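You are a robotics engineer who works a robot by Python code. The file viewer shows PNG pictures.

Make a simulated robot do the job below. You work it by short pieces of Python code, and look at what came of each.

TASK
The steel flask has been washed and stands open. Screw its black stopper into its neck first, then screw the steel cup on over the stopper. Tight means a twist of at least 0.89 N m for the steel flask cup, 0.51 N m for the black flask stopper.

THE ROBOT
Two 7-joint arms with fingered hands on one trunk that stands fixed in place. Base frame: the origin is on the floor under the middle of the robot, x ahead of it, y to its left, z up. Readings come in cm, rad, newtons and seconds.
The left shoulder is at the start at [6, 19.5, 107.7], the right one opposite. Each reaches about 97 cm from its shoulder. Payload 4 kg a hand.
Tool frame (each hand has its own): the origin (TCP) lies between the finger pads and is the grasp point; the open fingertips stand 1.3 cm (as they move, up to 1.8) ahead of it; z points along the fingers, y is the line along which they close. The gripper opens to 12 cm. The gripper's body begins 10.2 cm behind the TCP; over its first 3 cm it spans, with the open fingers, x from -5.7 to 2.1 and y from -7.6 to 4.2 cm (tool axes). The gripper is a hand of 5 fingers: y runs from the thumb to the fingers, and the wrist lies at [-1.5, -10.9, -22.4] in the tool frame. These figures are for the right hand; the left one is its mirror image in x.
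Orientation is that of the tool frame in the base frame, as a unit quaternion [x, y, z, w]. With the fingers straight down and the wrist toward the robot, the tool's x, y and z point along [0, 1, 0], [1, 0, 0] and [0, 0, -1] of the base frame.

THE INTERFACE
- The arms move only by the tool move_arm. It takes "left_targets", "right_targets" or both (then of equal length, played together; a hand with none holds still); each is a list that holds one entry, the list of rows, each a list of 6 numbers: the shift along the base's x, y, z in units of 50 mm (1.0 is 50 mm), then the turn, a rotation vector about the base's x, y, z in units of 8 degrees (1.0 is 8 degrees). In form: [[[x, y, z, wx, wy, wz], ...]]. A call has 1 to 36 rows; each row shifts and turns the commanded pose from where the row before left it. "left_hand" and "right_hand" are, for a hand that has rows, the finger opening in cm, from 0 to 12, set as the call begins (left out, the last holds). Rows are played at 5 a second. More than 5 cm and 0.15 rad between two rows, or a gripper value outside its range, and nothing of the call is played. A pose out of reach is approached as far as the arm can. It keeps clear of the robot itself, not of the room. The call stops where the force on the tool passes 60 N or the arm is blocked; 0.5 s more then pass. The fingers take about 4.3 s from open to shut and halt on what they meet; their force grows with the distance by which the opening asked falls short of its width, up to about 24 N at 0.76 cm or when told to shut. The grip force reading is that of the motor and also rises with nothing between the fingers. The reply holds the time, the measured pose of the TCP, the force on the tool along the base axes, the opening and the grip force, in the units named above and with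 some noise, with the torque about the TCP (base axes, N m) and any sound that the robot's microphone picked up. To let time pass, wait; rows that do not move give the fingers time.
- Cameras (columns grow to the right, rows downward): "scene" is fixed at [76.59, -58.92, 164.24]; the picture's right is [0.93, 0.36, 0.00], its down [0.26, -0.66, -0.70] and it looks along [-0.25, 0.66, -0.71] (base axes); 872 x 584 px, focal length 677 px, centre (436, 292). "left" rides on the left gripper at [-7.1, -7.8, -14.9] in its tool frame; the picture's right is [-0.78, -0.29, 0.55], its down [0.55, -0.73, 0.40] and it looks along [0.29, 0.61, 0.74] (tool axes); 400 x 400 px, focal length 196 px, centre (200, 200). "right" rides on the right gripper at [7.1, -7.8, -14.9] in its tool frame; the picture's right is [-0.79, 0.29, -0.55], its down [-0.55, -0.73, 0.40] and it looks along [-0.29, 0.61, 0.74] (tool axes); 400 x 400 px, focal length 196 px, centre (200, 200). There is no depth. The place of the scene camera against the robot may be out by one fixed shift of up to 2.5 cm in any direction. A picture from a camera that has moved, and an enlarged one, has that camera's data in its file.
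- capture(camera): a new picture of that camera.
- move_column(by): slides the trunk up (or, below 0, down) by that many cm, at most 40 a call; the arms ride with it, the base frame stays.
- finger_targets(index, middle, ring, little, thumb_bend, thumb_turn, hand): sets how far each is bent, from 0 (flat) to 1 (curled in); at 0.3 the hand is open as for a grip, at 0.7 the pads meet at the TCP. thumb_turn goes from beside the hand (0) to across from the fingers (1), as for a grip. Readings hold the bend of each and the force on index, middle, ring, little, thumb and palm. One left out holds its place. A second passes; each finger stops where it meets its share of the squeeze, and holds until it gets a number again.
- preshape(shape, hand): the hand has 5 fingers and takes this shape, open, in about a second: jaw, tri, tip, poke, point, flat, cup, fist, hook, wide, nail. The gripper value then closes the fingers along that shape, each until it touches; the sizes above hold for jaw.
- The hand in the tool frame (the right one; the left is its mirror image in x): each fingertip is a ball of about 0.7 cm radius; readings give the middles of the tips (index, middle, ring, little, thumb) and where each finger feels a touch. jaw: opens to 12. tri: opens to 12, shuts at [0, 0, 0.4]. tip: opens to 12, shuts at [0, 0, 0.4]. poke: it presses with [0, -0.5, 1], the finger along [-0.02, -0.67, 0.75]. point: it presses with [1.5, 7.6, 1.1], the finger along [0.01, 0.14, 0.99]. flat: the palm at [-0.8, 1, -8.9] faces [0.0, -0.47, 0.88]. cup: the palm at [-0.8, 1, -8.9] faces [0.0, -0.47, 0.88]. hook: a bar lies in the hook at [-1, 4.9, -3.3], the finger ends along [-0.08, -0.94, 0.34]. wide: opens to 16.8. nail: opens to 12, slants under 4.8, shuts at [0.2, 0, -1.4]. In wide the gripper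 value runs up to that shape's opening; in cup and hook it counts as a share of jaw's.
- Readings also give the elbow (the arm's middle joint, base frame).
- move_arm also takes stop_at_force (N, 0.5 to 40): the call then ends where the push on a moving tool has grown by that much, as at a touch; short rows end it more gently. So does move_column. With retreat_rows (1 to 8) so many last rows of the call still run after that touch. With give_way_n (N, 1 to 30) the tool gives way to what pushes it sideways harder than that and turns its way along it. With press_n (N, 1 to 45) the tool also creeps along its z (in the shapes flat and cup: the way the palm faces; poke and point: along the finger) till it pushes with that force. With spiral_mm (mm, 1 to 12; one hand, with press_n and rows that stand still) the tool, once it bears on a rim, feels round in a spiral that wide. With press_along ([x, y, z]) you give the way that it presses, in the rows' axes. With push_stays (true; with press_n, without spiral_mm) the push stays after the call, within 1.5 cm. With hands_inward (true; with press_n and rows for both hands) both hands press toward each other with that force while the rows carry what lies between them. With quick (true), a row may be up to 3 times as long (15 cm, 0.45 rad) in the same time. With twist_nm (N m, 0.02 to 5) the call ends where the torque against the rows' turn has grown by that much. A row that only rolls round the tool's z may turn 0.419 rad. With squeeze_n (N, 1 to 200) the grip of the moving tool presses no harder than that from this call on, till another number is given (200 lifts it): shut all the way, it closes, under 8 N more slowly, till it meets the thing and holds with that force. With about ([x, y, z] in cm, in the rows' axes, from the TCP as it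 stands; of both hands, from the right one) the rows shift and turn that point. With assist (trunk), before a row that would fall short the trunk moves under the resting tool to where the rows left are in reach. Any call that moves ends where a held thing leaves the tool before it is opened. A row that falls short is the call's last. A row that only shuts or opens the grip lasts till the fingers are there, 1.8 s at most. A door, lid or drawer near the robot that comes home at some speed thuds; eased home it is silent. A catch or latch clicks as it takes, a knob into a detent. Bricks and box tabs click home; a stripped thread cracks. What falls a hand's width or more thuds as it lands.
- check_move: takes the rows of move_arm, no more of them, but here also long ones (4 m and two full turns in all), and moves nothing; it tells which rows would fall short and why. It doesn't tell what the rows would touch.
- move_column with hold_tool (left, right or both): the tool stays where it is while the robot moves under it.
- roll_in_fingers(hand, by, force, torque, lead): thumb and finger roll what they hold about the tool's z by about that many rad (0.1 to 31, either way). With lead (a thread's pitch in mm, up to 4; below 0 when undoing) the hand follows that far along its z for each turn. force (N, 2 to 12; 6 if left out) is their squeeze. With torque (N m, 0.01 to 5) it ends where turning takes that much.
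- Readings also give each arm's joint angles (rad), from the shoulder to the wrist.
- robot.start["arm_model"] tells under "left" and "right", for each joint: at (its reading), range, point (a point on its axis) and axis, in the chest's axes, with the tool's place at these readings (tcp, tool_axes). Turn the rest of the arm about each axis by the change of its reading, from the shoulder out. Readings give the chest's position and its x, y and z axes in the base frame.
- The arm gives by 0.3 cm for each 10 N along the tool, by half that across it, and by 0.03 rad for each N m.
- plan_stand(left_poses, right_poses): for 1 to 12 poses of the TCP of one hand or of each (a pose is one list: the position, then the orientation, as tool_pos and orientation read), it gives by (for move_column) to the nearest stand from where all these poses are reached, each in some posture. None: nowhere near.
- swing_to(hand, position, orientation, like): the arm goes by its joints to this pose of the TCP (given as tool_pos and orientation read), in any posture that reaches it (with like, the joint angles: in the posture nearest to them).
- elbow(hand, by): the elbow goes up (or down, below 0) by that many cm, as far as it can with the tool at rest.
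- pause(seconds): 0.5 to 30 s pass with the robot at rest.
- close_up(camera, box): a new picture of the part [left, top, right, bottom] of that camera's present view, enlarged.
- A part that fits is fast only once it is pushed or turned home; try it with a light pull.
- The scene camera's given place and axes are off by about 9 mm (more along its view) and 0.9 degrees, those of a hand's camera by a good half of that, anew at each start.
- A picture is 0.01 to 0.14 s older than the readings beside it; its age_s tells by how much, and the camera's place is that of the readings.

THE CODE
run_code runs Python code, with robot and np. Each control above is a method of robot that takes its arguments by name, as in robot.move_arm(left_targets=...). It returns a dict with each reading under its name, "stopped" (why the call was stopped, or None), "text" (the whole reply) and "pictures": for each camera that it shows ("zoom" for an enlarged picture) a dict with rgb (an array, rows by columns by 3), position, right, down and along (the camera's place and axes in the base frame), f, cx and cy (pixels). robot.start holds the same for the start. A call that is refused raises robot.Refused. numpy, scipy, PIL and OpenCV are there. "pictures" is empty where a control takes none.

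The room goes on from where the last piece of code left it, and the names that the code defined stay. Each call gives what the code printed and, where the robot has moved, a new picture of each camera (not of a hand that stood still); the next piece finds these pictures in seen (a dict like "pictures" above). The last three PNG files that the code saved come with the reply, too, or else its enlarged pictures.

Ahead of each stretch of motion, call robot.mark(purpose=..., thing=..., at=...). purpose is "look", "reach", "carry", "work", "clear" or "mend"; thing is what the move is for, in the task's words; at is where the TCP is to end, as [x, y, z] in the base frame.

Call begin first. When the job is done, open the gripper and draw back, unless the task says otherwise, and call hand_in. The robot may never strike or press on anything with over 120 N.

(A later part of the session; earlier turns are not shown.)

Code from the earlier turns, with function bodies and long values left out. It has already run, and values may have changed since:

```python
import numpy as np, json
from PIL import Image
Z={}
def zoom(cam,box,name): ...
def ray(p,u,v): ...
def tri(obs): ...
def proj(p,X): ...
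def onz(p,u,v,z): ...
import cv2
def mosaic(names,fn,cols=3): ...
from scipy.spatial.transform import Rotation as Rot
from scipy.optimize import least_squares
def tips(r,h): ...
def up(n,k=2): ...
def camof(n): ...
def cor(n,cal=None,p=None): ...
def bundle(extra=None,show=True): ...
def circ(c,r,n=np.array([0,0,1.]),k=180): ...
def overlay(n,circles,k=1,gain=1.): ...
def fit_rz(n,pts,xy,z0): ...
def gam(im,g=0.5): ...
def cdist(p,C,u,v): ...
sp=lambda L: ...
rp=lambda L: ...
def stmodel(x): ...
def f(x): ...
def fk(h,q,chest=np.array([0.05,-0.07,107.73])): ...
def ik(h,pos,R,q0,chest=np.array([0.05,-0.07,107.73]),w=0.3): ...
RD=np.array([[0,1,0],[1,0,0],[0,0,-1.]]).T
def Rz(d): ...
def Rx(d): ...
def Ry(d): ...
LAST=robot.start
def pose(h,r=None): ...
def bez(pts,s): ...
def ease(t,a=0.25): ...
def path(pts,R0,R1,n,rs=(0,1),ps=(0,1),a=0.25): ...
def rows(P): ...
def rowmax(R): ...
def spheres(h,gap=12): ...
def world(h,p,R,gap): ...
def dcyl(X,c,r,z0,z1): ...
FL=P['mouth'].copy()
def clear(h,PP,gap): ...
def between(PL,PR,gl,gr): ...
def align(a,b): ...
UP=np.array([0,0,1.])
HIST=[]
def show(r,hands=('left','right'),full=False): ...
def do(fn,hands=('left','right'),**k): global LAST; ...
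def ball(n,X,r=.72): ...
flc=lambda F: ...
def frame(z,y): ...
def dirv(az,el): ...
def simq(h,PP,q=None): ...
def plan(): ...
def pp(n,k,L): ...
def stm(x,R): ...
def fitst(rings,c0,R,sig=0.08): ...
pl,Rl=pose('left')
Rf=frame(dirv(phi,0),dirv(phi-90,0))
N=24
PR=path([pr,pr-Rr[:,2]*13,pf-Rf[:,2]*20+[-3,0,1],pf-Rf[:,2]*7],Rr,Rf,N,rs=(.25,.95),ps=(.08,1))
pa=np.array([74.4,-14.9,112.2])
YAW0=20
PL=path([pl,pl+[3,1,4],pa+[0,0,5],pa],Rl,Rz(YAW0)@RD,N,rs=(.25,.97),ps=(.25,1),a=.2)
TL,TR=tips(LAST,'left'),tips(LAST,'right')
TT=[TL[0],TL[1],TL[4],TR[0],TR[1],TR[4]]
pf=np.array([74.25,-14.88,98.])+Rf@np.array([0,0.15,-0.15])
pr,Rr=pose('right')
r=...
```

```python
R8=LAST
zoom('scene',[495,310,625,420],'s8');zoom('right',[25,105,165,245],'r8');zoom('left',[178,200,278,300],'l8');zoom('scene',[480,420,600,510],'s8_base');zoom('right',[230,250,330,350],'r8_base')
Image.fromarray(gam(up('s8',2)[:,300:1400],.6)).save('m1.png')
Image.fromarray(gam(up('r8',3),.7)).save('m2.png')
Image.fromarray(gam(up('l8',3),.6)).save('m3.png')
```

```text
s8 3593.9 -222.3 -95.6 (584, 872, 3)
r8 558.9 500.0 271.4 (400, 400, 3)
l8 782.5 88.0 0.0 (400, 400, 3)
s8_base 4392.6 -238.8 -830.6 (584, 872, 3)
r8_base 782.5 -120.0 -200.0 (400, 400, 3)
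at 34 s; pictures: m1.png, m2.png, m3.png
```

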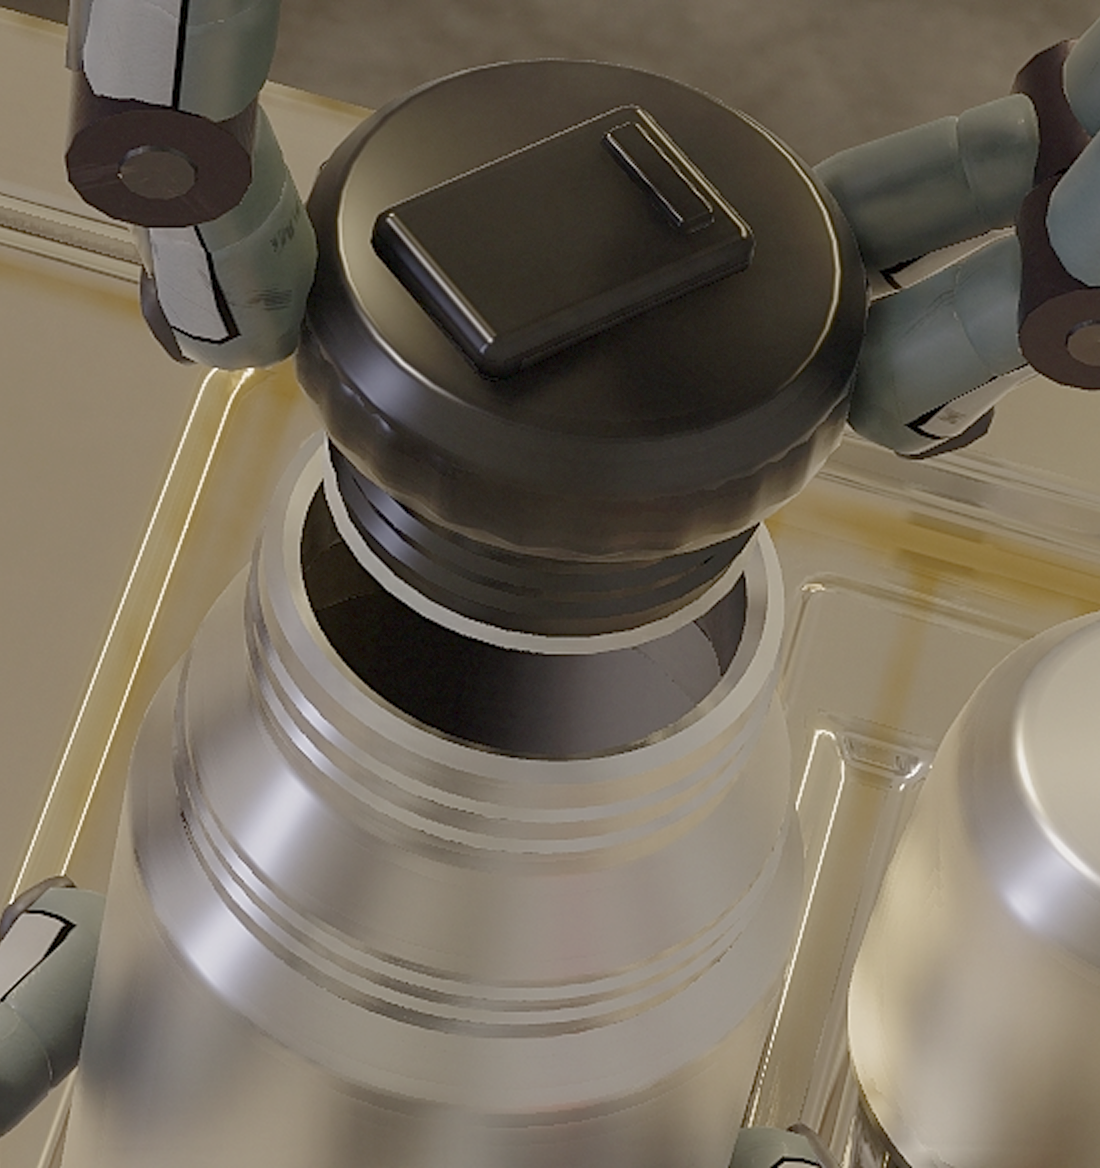

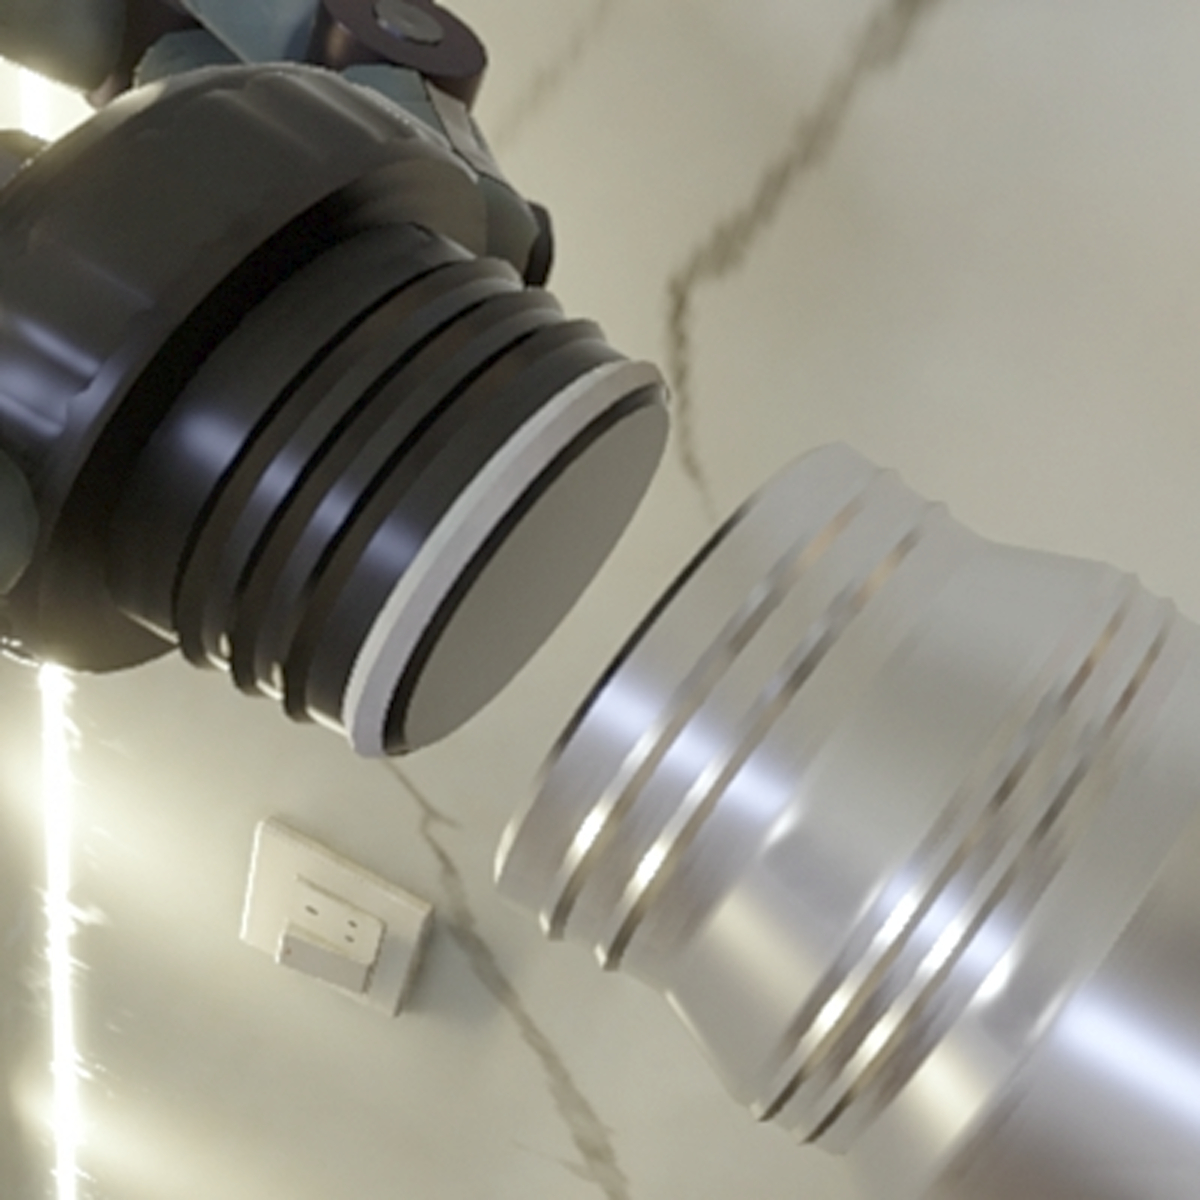

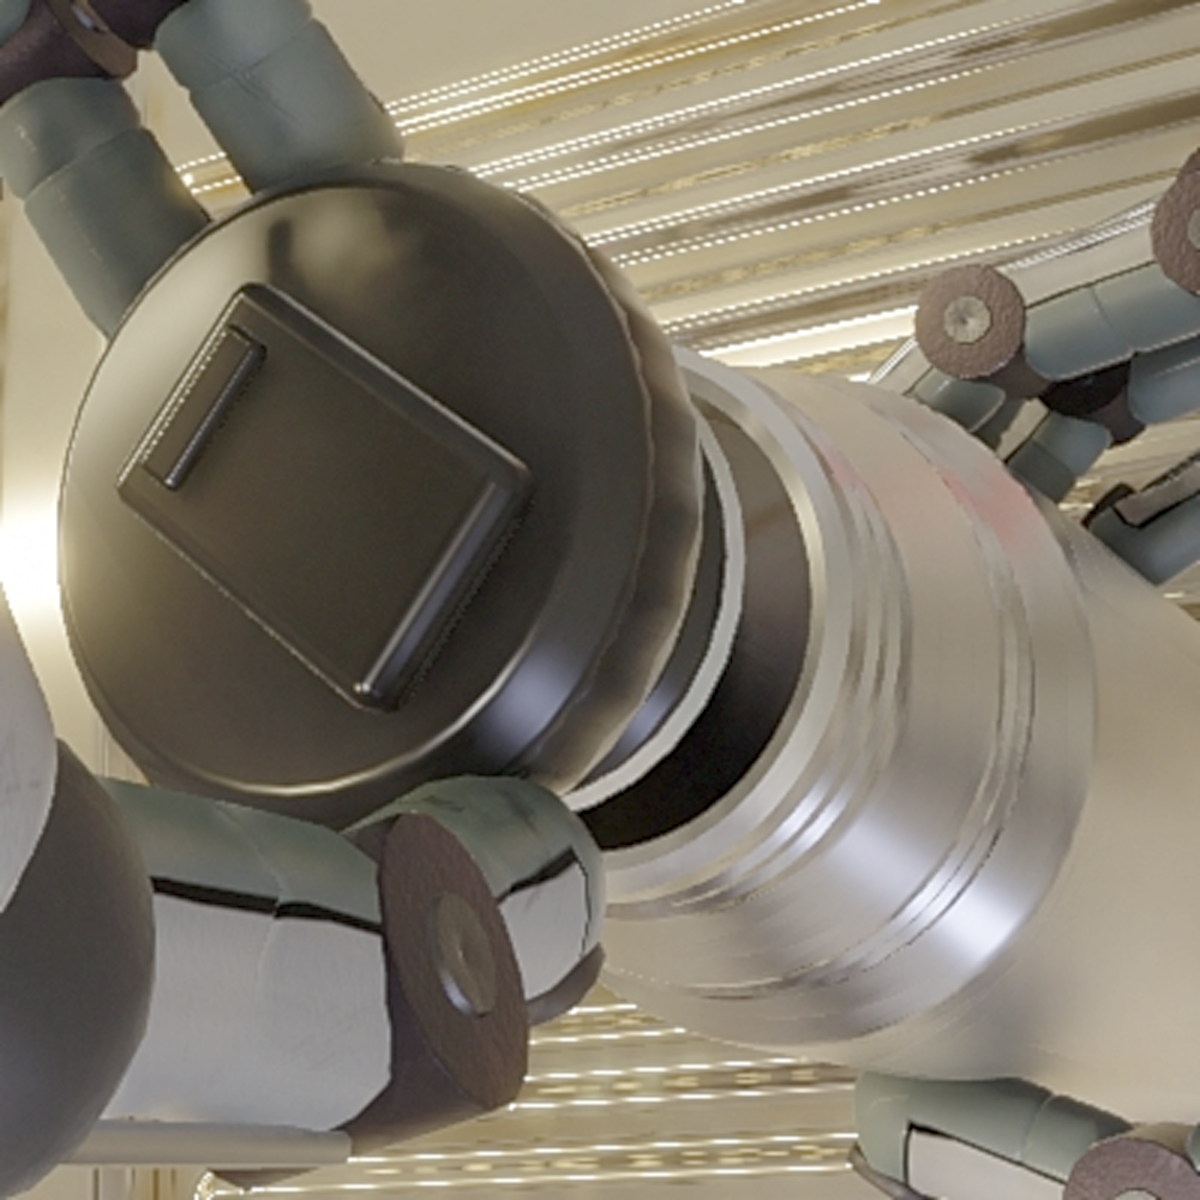

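```python
s8=lambda L:pp('s8',2,[(u+300,v) for u,v in L])
ST8=[pp('r8',3,[(408,745),(425,680),(480,575),(550,480),(620,420),(660,400),(665,430),(620,530),(550,635),(480,715)]),
 s8([(328,445),(345,510),(400,570),(480,618),(560,636),(640,626),(710,590)])+pp('r8',3,[(343,715),(360,645),(410,560),(480,470),(550,403),(610,365)])+pp('l8',3,[(722,540),(715,620),(680,700),(630,755),(705,455)]),
 pp('r8',3,[(45,600),(65,500),(130,390),(220,285),(320,203),(410,162)]),
 s8([(330,360),(385,430),(470,478),(600,498),(750,470),(840,405)])+pp('l8',3,[(58,550),(80,400),(150,275),(280,185),(90,700),(650,430),(640,560),(590,680),(625,320)])]
FL8=[s8([(300,560),(325,640),(400,710),(480,748),(560,760),(650,738),(720,680),(747,600)])+pp('l8',3,[(810,590),(790,490),(740,420),(785,700),(720,790),(620,848)]),
 s8([(260,560),(285,650),(350,725),(450,778),(560,792),(680,758),(760,680),(785,590)])+pp('r8',3,[(497,875),(835,443)]),
 s8([(131,830),(170,940),(260,1030),(400,1095),(530,1113),(650,1085)])+pp('l8',3,[(1093,700),(1060,540),(1050,870),(950,990),(830,1043)]),
 pp('r8',3,[(810,1140),(870,1065),(980,920),(1080,775),(1165,630)])+s8([(185,820),(250,935),(370,1008),(500,1036),(640,1010)])]
FH=np.array([0,.05,4.17,3.43]);FR=np.array([2.15,2.51,3.34,3.01])
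SH=np.array([0,.347,2.242,3.27]);SR=np.array([1.776,2.061,2.572,2.619])
def body(x,H_,R_,sg):
    n=np.array([x[3],x[4],1]);n/=np.linalg.norm(n)
    return [circ(x[:3]+sg*n*h,r,n) for h,r in zip(H_,R_)]
nms=['s8','r8','l8'];cams={n:cor(n) for n in nms}
def parts(x): return body(x[:5],SH+x[19:23],SR+x[23:27],1),body(x[5:10],FH+x[27:31],FR+x[31:35],-1)
def f(x):
    A,B=parts(x);off={n:x[10+3*i:13+3*i] for i,n in enumerate(nms)}
    return np.r_[[cdist(cams[n],C+off[n],u,v)/.02 for C,Rr in zip(A+B,ST8+FL8) for n,u,v in Rr],x[10:19]/.1,x[19:]/.04,x[8:10]/.01]
s=least_squares(f,np.r_[74.25,-14.85,109,0,0,FL,0,0,np.zeros(25)],loss='soft_l1');x=s.x;X8=x.copy()
print('stopper',x[:5],'flask',x[5:10],'\noff',x[10:19],'\nshape',x[19:],np.sqrt((s.fun**2).mean()))
pl,Rl=pose('left');print('plug end from TCP',x[:3]-pl)
A,B=parts(x)
mosaic([gam(overlay(n,[C+x[10+3*i:13+3*i] for C in A+B],k),.7) for i,(n,k) in enumerate((('s8',1),('r8',2),('l8',2)))]+[overlay('r8_base',flc(FL),2)],'m1.png',2)
```

```text
stopper [ 74.318 -15.027 109.038  -0.026  -0.007] flask [ 74.316 -14.959 107.773   0.005  -0.01 ] 
off [ 0.003 -0.022  0.015 -0.013  0.147  0.014  0.011 -0.078 -0.03 ] 
shape [-0.017  0.048  0.02  -0.058  0.064 -0.075  0.008  0.007  0.013  0.042
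 -0.015 -0.036 -0.004  0.005  0.057  0.017] 1.1785932961582857
plug end from TCP [-0.142 -0.237 -3.242]
at 34 s; pictures: m1.png
```

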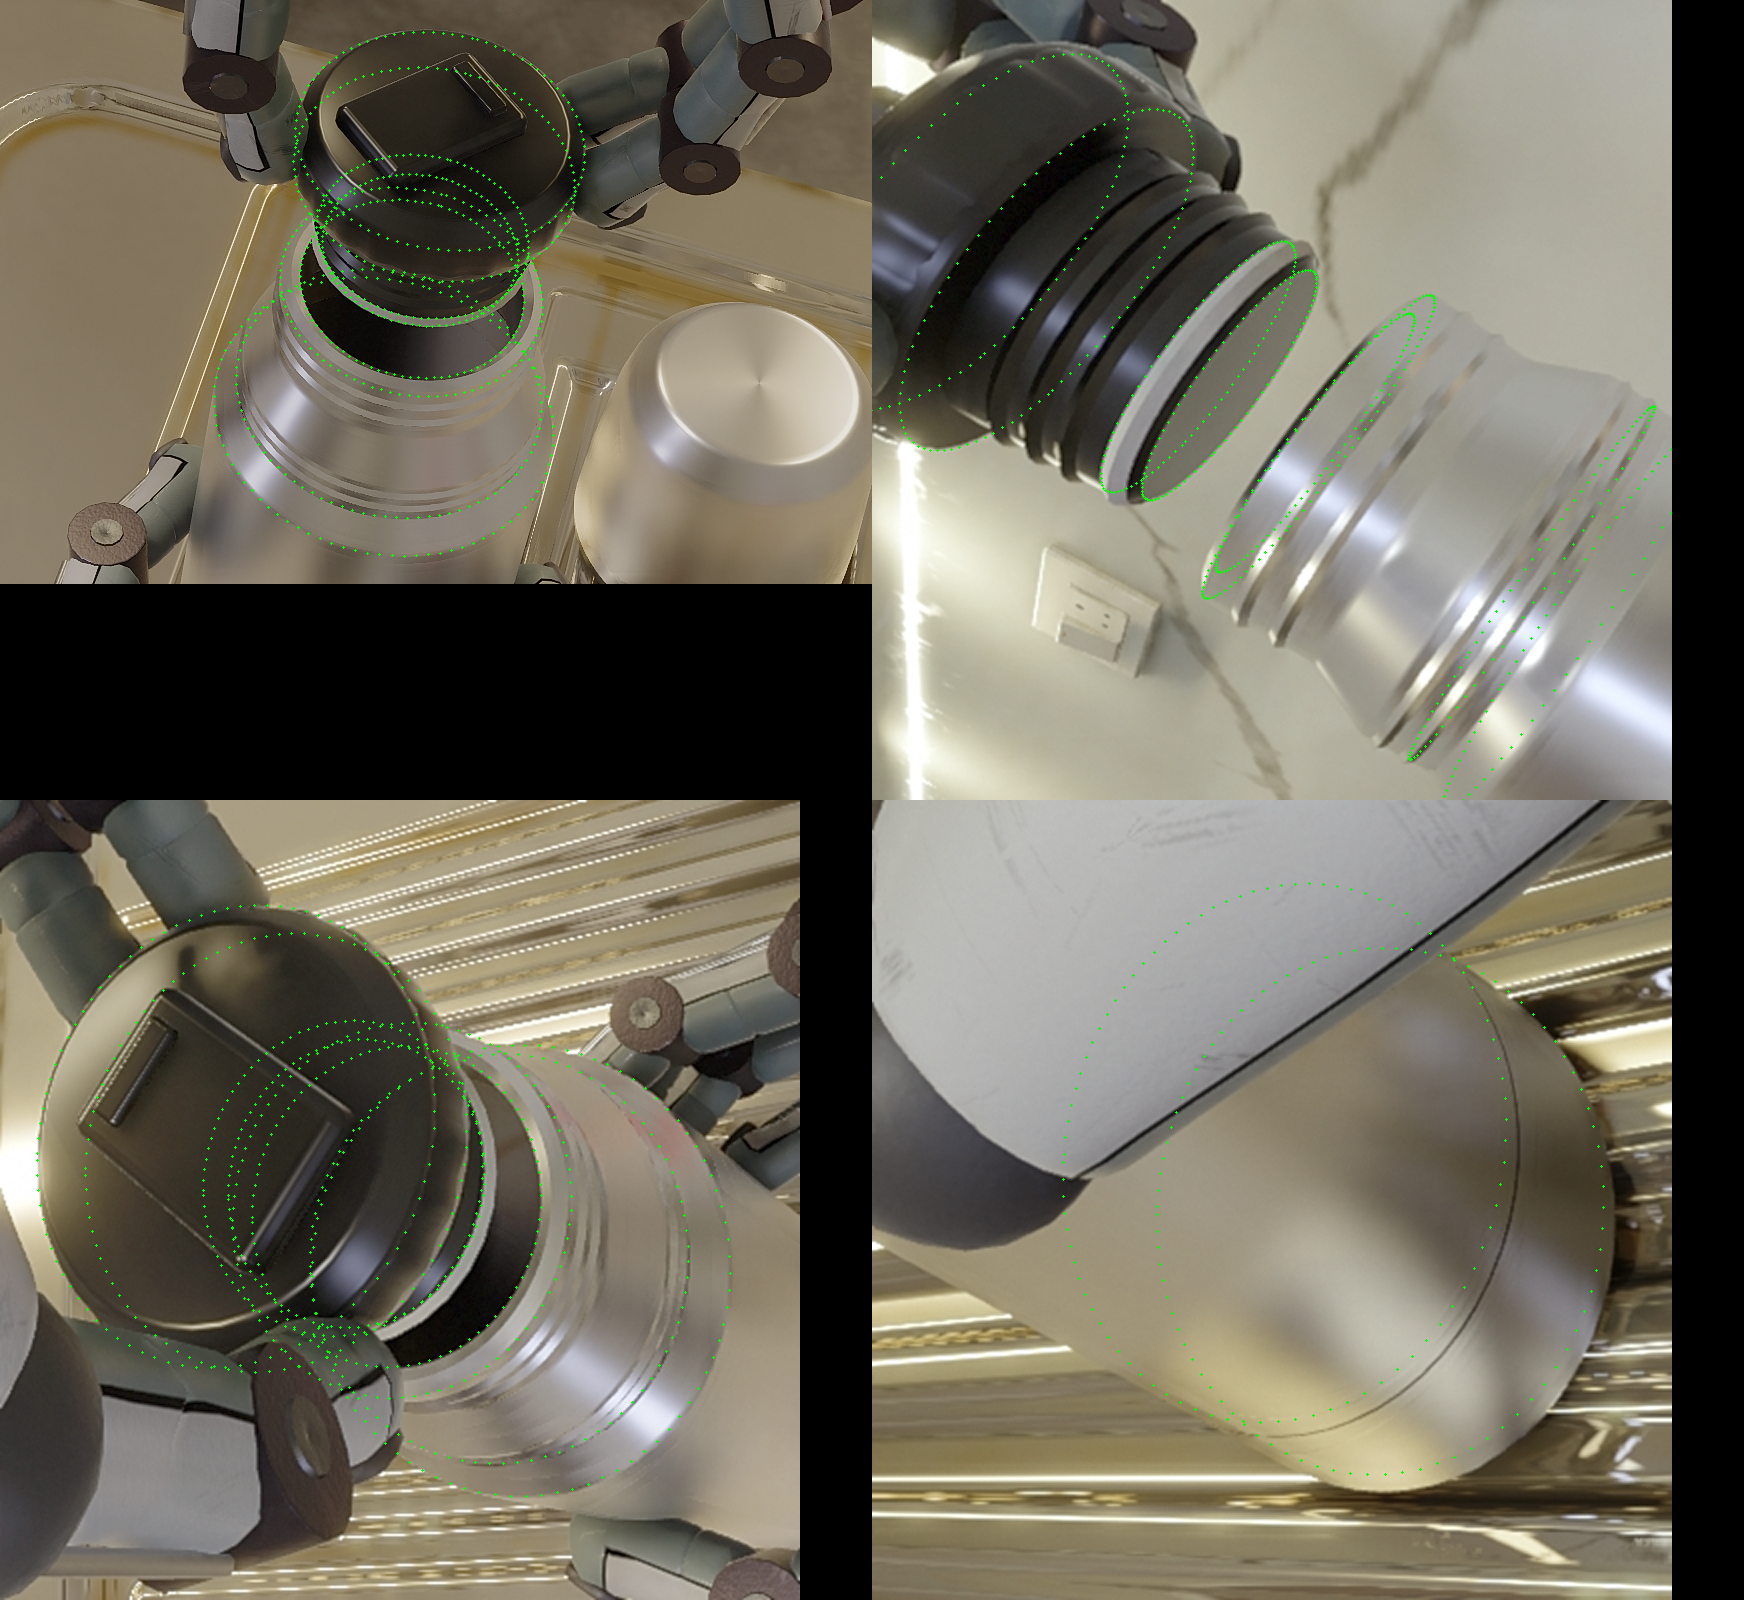

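```python
pl,Rl=pose('left')
ns=np.array([-0.024,-0.002,1]);Q=align(ns,UP)
e=X8[:3]-pl
R1_=Q@Rl;p1=np.array([X8[5],X8[6],X8[7]+0.3])-Q@e
p2=p1-[0,0,2.5]
PP=path([pl,p1],Rl,R1_,3,a=.01)+path([p1,p2],R1_,R1_,12,a=.01)[1:]
print(p1,p2)
robot.mark(purpose='carry',thing='black flask stopper',at=[float(v) for v in p2+[0,0,.5]])
r=do('move_arm',left_targets=[rows(PP)],stop_at_force=4)
def look(tag):
    zoom('scene',[495,310,625,420],'s'+tag);zoom('right',[25,105,165,245],'r'+tag);zoom('left',[168,185,288,305],'l'+tag)
    mosaic([gam(Z['s'+tag]['rgb'][:,140:740],.6),gam(cv2.resize(Z['r'+tag]['rgb'],(600,600)),.7),gam(cv2.resize(Z['l'+tag]['rgb'],(600,600)),.6)],'m1.png',3)
look('9')
```

```text
[ 74.536 -14.715 111.31 ] [ 74.536 -14.715 108.81 ]
t 37.4 stopped stopped in row 15 (left hand): the force on the tool changed by as much as was asked; the commanded pose now lies on the row's line, as far along as the tool got chest [0.21, -0.2, 116.53]
   left_tool_pos: [74.3, -14.75, 109.2]
   left_orientation: [0.574, 0.819, -0.01, -0.007]
   left_wrist_force: [0.5, 0.8, 0.8]
   left_ft_torque: [-0.01, -0.05, 0.06]
   left_finger_gap: 4.36
   left_grip_force: 14.0
   left_shape: tri
   left_bend: [0.56, 0.57, 1.0, 1.0, 0.55, 1.0]
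   left_finger forces: [7.4, 7.9, 0.0, 0.0, 13.5, 0.0]
   left_fingertips: [[-0.9, 2.84, 0.37], [0.81, 2.66, 0.53], [2.41, -0.57, -7.83], [3.79, -0.76, -8.41], [-0.01, -3.17, 0.39]]
   left_touch: [[-0.68, 2.41, 0.57], [0.76, 2.3, 0.49], -, -, [-0.02, -2.72, 0.35]]
   left_joint angles: [-0.817, 1.276, -0.456, 0.728, -0.412, 1.058, 1.131]
   left_elbow: [30.76, -1.01, 131.31]
   right_tool_pos: [74.23, -14.98, 98.24]
   right_orientation: [0.521, 0.477, 0.522, -0.477]
   right_wrist_force: [-1.7, 0.2, 2.3]
   right_ft_torque: [-0.05, -0.08, -0.01]
   right_finger_gap: 5.76
   right_grip_force: 24.3
   right_shape: jaw
   right_bend: [0.5, 0.5, 0.51, 0.54, 0.51, 1.0]
   right_finger forces: [12.6, 7.3, 4.8, 0.5, 26.7, 0.0]
   right_fingertips: [[0.61, 3.77, 0.45], [-1.08, 3.77, 0.5], [-2.68, 3.7, 0.01], [-4.19, 3.36, -1.53], [-0.01, -3.9, 0.35]]
   right_touch: [[0.6, 3.34, 0.32], [-1.11, 3.3, 0.27], [-2.65, 3.2, 0.08], [-4.18, 2.87, -1.32], [-0.09, -3.48, 0.31]]
   right_joint angles: [0.808, 1.286, 0.853, 1.157, 0.794, 0.705, -0.693]
   right_elbow: [31.94, -43.53, 115.73]
   left joints allow a turn about the tool's z of: [1.396, -0.175]
   stopped in row 15 (left hand): the force on the tool changed by as much as was asked; the commanded pose now lies on the row's line, as far along as the tool got
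s9 3593.9 -222.3 -95.6 (584, 872, 3)
r9 558.9 500.0 271.4 (400, 400, 3)
l9 652.1 106.7 50.0 (400, 400, 3)
at 37 s; pictures: scene, left, m1.png
```

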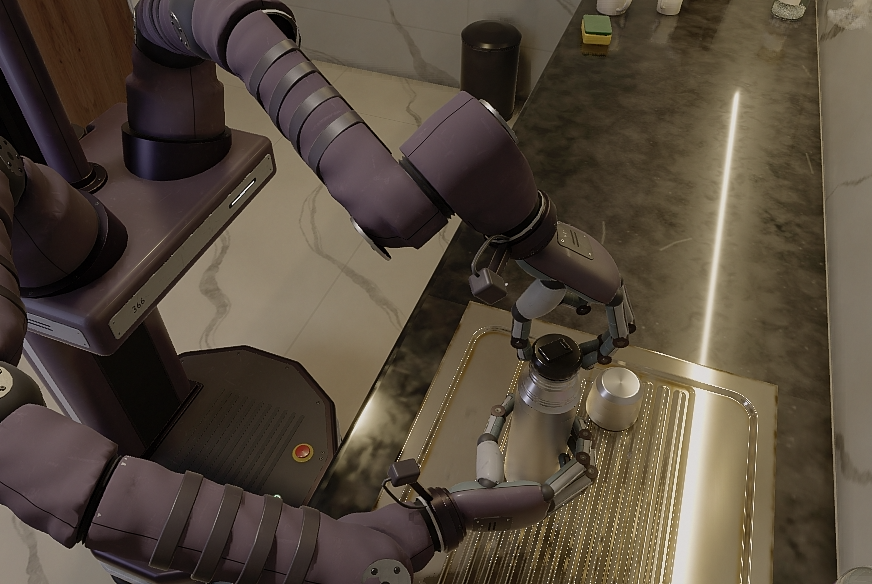

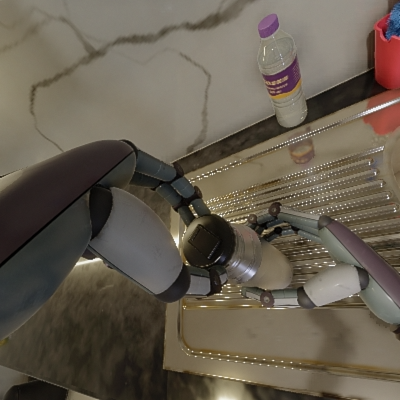

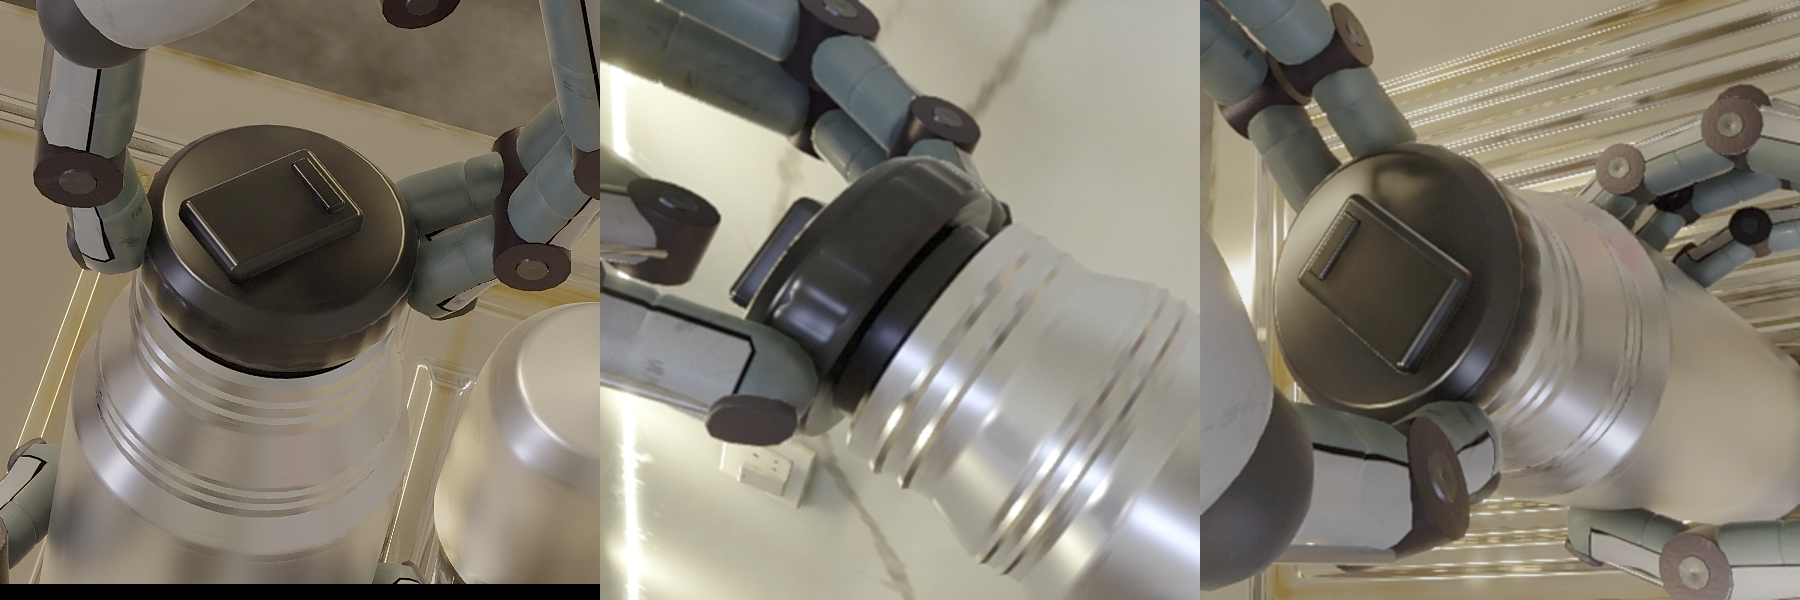

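```python
def yaw(r=None):
    R=pose('left',r)[1];return np.degrees(np.arctan2(R[1,1],R[0,1]))
def brief(r):
    g=lambda k:r.get(k)
    print('t',r['t'],'| stop:',r['stopped'])
    print('  L',g('left_tool_pos'),'yaw %.1f'%yaw(r),'z-axis',pose('left',r)[1][:,2],'F',g('left_wrist_force'),'T',g('left_ft_torque'),'gap',g('left_finger_gap'),'ff',g('left_finger forces'),'j4',g('left_joint angles')[3])
    print('    touch',g('left_touch'))
    print('  R',g('right_tool_pos'),g('right_orientation'),'F',g('right_wrist_force'),'T',g('right_ft_torque'),'ff',g('right_finger forces'),'chest',g('chest position'))
    for line in r['text'].split('\n'):
        if not line.startswith(('t:','chest ','trunk travel','left_','right_','stopped in')):print('  >',line)
def go(fn='move_arm',**k):
    global LAST
    r=getattr(robot,fn)(**k);LAST=r;HIST.append(r);brief(r);return r
def turnrows(deg,step):
    n=int(np.ceil(abs(deg)/step));return [[0,0,0,0,0,float(deg/n/8)]]*n
pl,Rl=pose('left')
robot.mark(purpose='work',thing='black flask stopper',at=[float(v) for v in pl])
r=go(left_targets=[turnrows(-60-yaw(),8)],about=[-0.14,-0.18,0],press_n=3,twist_nm=0.4)
look('10')
```

```text
t 40.0 | stop: None
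  L [74.54, -15.13, 109.13] yaw -60.3 z-axis [-0.007  0.027 -1.   ] F [-0.2, 1.6, 2.5] T [-0.07, 0.03, 0.03] gap 4.37 ff [6.6, 7.2, 0.0, 0.0, 14.7, 0.0] j4 0.618
    touch [[-0.72, 2.42, 0.57], [0.88, 2.32, 0.46], None, None, [0.06, -2.68, 0.42]]
  R [74.27, -15.0, 98.26] [0.522, 0.476, 0.523, -0.477] F [0.3, -1.7, 1.9] T [-0.05, -0.07, -0.04] ff [12.3, 7.3, 4.9, 1.1, 26.2, 0.0] chest [0.32, -0.13, 116.41]
  > left joints allow a turn about the tool's z of: [0.0, -1.571]
s10 3593.9 -222.3 -95.6 (584, 872, 3)
r10 558.9 500.0 271.4 (400, 400, 3)
l10 652.1 106.7 50.0 (400, 400, 3)
at 40 s; pictures: scene, left, m1.png
```

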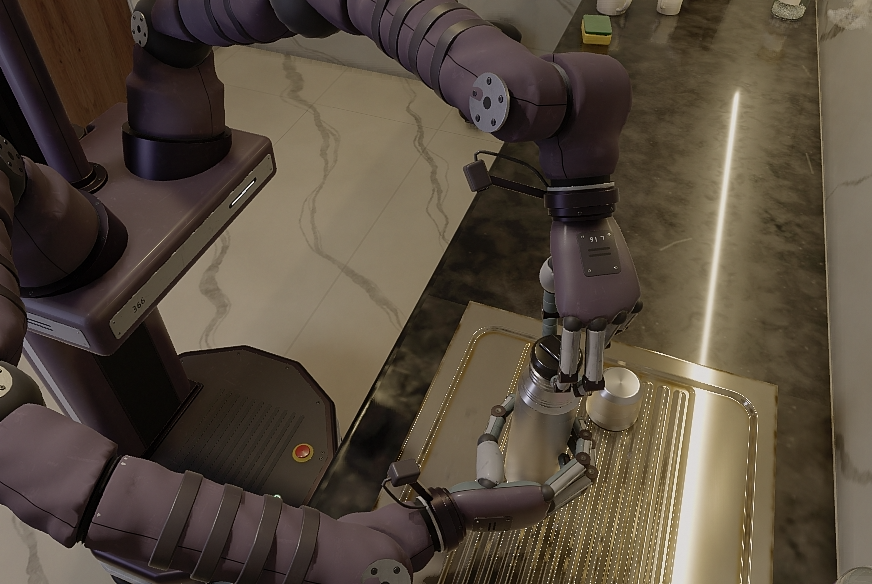

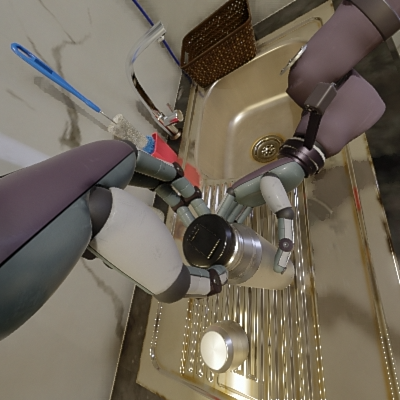

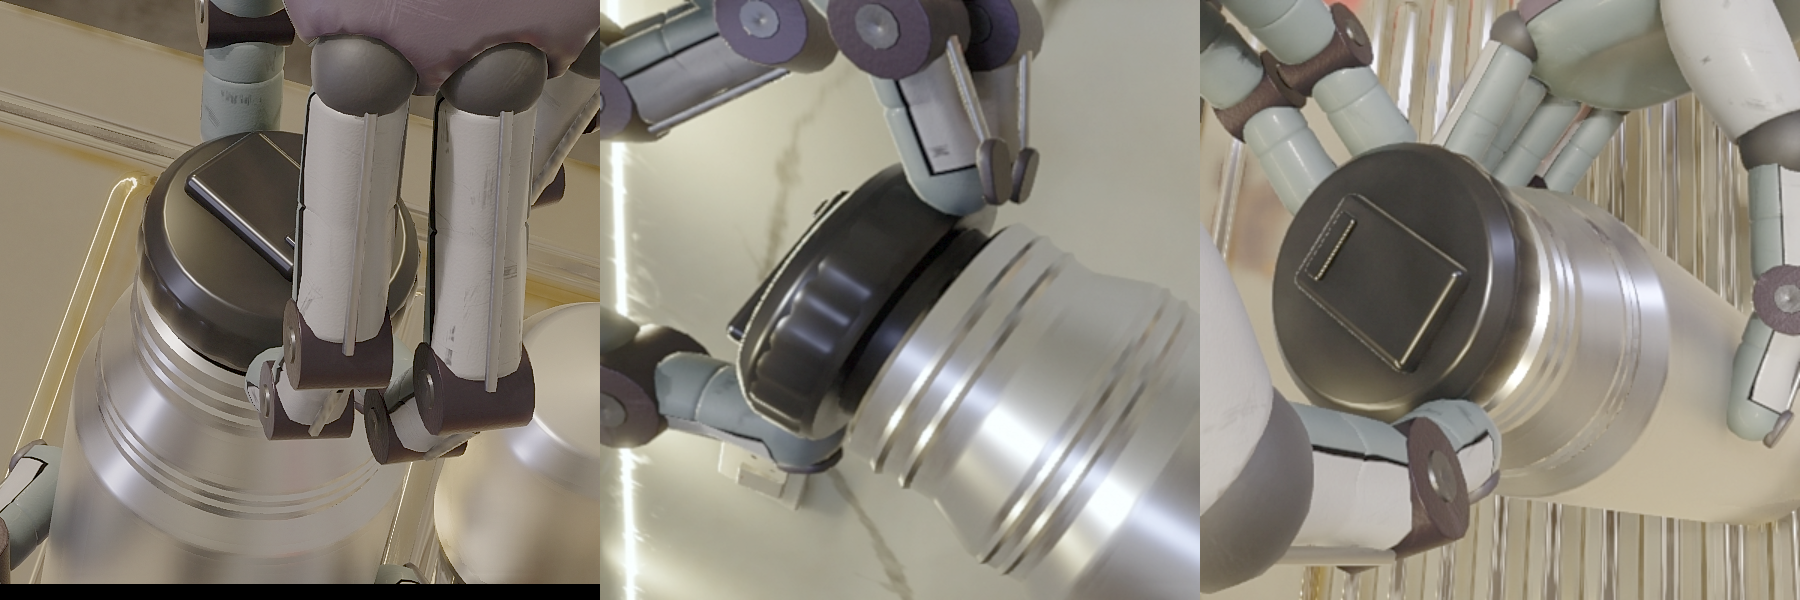

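```python
def windback(y1,xy,gap,dz=0):
    pl,Rl=pose('left');pt=np.array([xy[0],xy[1],pl[2]+dz])
    return go(left_targets=[[[0]*6]+rows(path([pl,pt],Rl,Rz(y1)@RD,12,a=.08))],left_hand=gap)
pl,_=pose('left')
robot.mark(purpose='work',thing='black flask stopper',at=[74.4,-14.9,float(pl[2])])
r=windback(27,(74.54,-14.91),6.5)
look('11')
```

```text
t 43.8 | stop: None
  L [74.42, -14.81, 109.12] yaw 27.2 z-axis [ 0.002 -0.004 -1.   ] F [-1.0, 0.2, 0.1] T [-0.01, 0.0, -0.02] gap 6.52 ff [0.0, 0.0, 0.0, 0.0, 0.0, 0.1] j4 0.641
    touch None
  R [74.24, -14.98, 98.24] [0.521, 0.478, 0.522, -0.477] F [0.4, 0.1, 2.0] T [-0.06, -0.01, -0.04] ff [11.9, 7.4, 4.8, 1.8, 26.7, 0.0] chest [0.32, -0.18, 116.41]
  > left joints allow a turn about the tool's z of: [1.571, 0.0]
s11 3593.9 -222.3 -95.6 (584, 872, 3)
r11 558.9 500.0 271.4 (400, 400, 3)
l11 652.1 106.7 50.0 (400, 400, 3)
at 44 s; pictures: scene, left, m1.png
```

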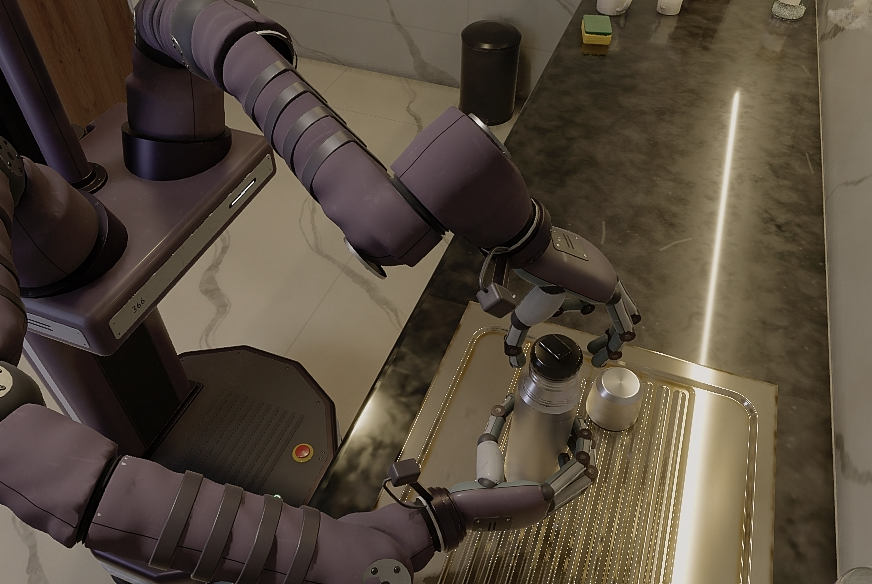

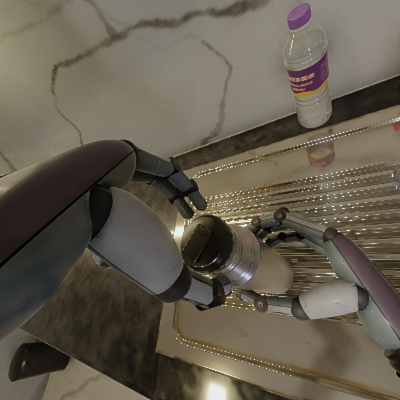

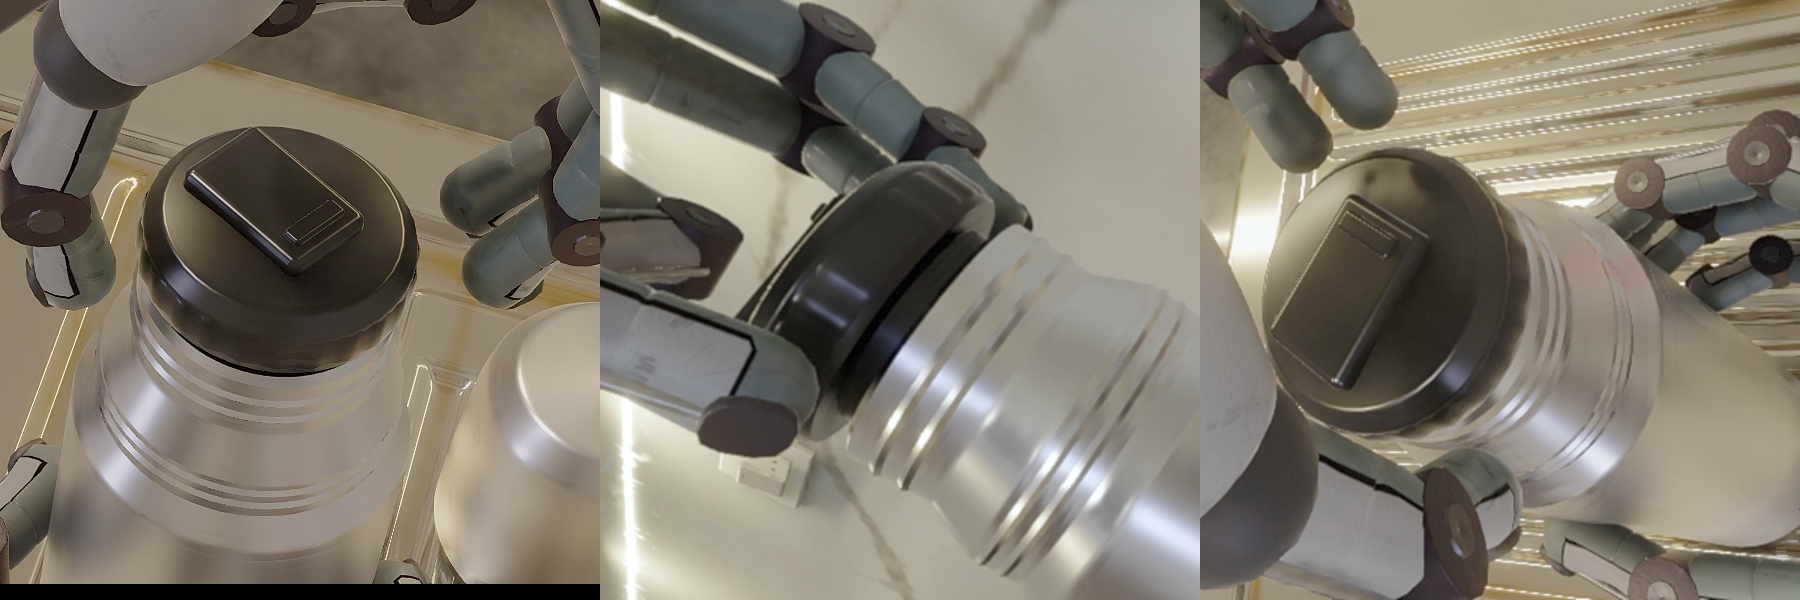

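```python
def stroke(y1,about,tw,step=8,press=3,sq=200):
    return go(left_targets=[[[0]*6]+turnrows(y1-yaw(),step)],left_hand=0,squeeze_n=sq,about=list(about)+[0],press_n=press,twist_nm=tw)
r=stroke(-63,(-0.13,-0.12),0.4)
look('12')
```

```text
t 48.4 | stop: None
  L [74.38, -15.06, 108.88] yaw -62.8 z-axis [ 0.    -0.002 -1.   ] F [0.1, 1.9, 2.6] T [0.05, 0.07, 0.0] gap 4.15 ff [11.4, 11.0, 0.0, 0.0, 24.4, 0.1] j4 0.653
    touch [[-0.96, 2.29, 0.47], [0.71, 2.28, 0.41], None, None, [-0.1, -2.69, 0.44]]
  R [74.28, -15.01, 98.24] [0.522, 0.476, 0.522, -0.477] F [1.7, -1.7, 0.4] T [-0.08, -0.05, -0.02] ff [12.0, 7.4, 4.9, 1.9, 25.8, 0.0] chest [0.33, -0.13, 116.41]
  > left joints allow a turn about the tool's z of: [0.0, -1.571]
s12 3593.9 -222.3 -95.6 (584, 872, 3)
r12 558.9 500.0 271.4 (400, 400, 3)
l12 652.1 106.7 50.0 (400, 400, 3)
at 48 s; pictures: scene, left, m1.png
```

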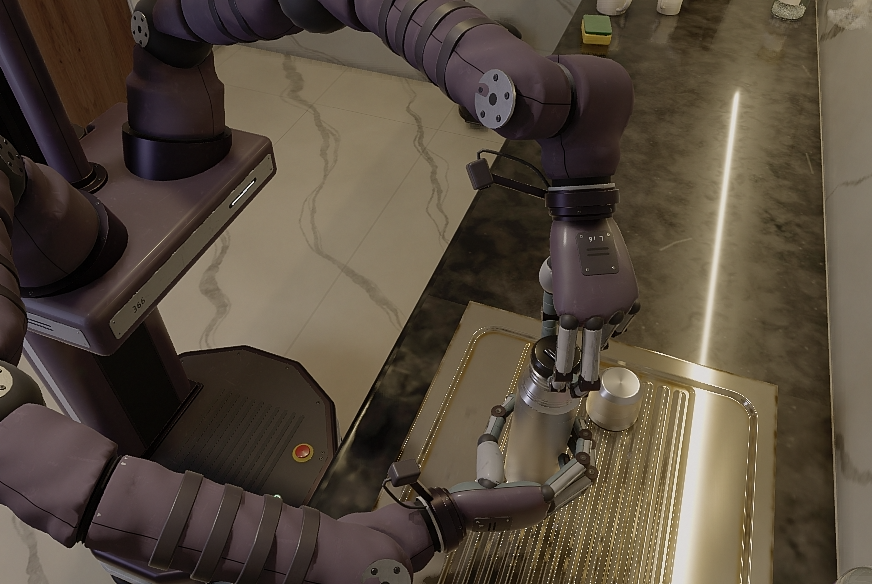

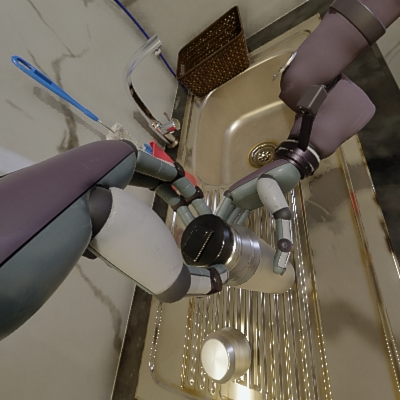

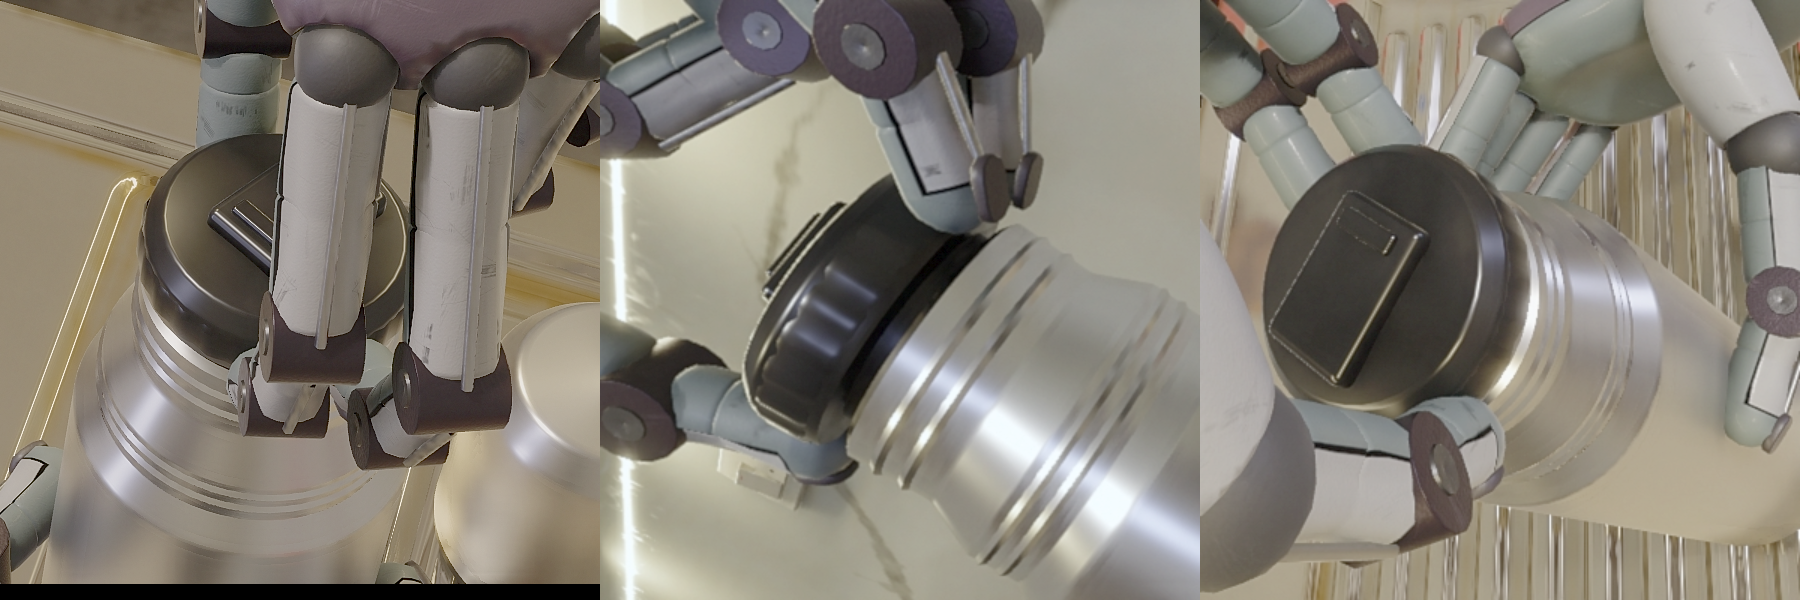

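```python
r=windback(28,(74.40,-14.89),6.5,dz=0.15)
if r['stopped'] is None:
    r=stroke(-63,(-0.13,-0.10),0.4)
look('13')
```

```text
t 52.2 | stop: None
  L [74.54, -14.91, 108.96] yaw 27.9 z-axis [ 0.001 -0.003 -1.   ] F [0.6, -0.4, -0.5] T [-0.01, -0.02, -0.02] gap 6.52 ff [0.0, 0.0, 0.0, 0.0, 0.0, 0.1] j4 0.62
    touch None
  R [74.25, -14.99, 98.22] [0.522, 0.476, 0.521, -0.478] F [-0.5, 0.1, 0.0] T [-0.06, -0.01, -0.02] ff [12.7, 7.2, 4.6, 1.4, 26.3, 0.0] chest [0.33, -0.18, 116.41]
  > left joints allow a turn about the tool's z of: [1.745, 0.0]
t 56.8 | stop: None
  L [74.4, -15.2, 108.7] yaw -62.7 z-axis [ 0.002  0.    -1.   ] F [-1.5, 0.5, 3.9] T [0.15, 0.06, 0.09] gap 4.13 ff [11.2, 11.6, 0.0, 0.0, 24.3, 0.0] j4 0.667
    touch [[-0.81, 2.29, 0.58], [0.72, 2.41, 0.46], None, None, [0.03, -2.68, 0.36]]
  R [74.29, -15.02, 98.22] [0.522, 0.477, 0.522, -0.477] F [1.7, -1.0, 0.1] T [-0.08, -0.05, -0.06] ff [13.0, 7.3, 4.7, 1.9, 25.5, 0.0] chest [0.33, -0.13, 116.41]
  > left joints allow a turn about the tool's z of: [0.0, -1.571]
s13 3593.9 -222.3 -95.6 (584, 872, 3)
r13 558.9 500.0 271.4 (400, 400, 3)
l13 652.1 106.7 50.0 (400, 400, 3)
at 57 s; pictures: scene, m1.png
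```

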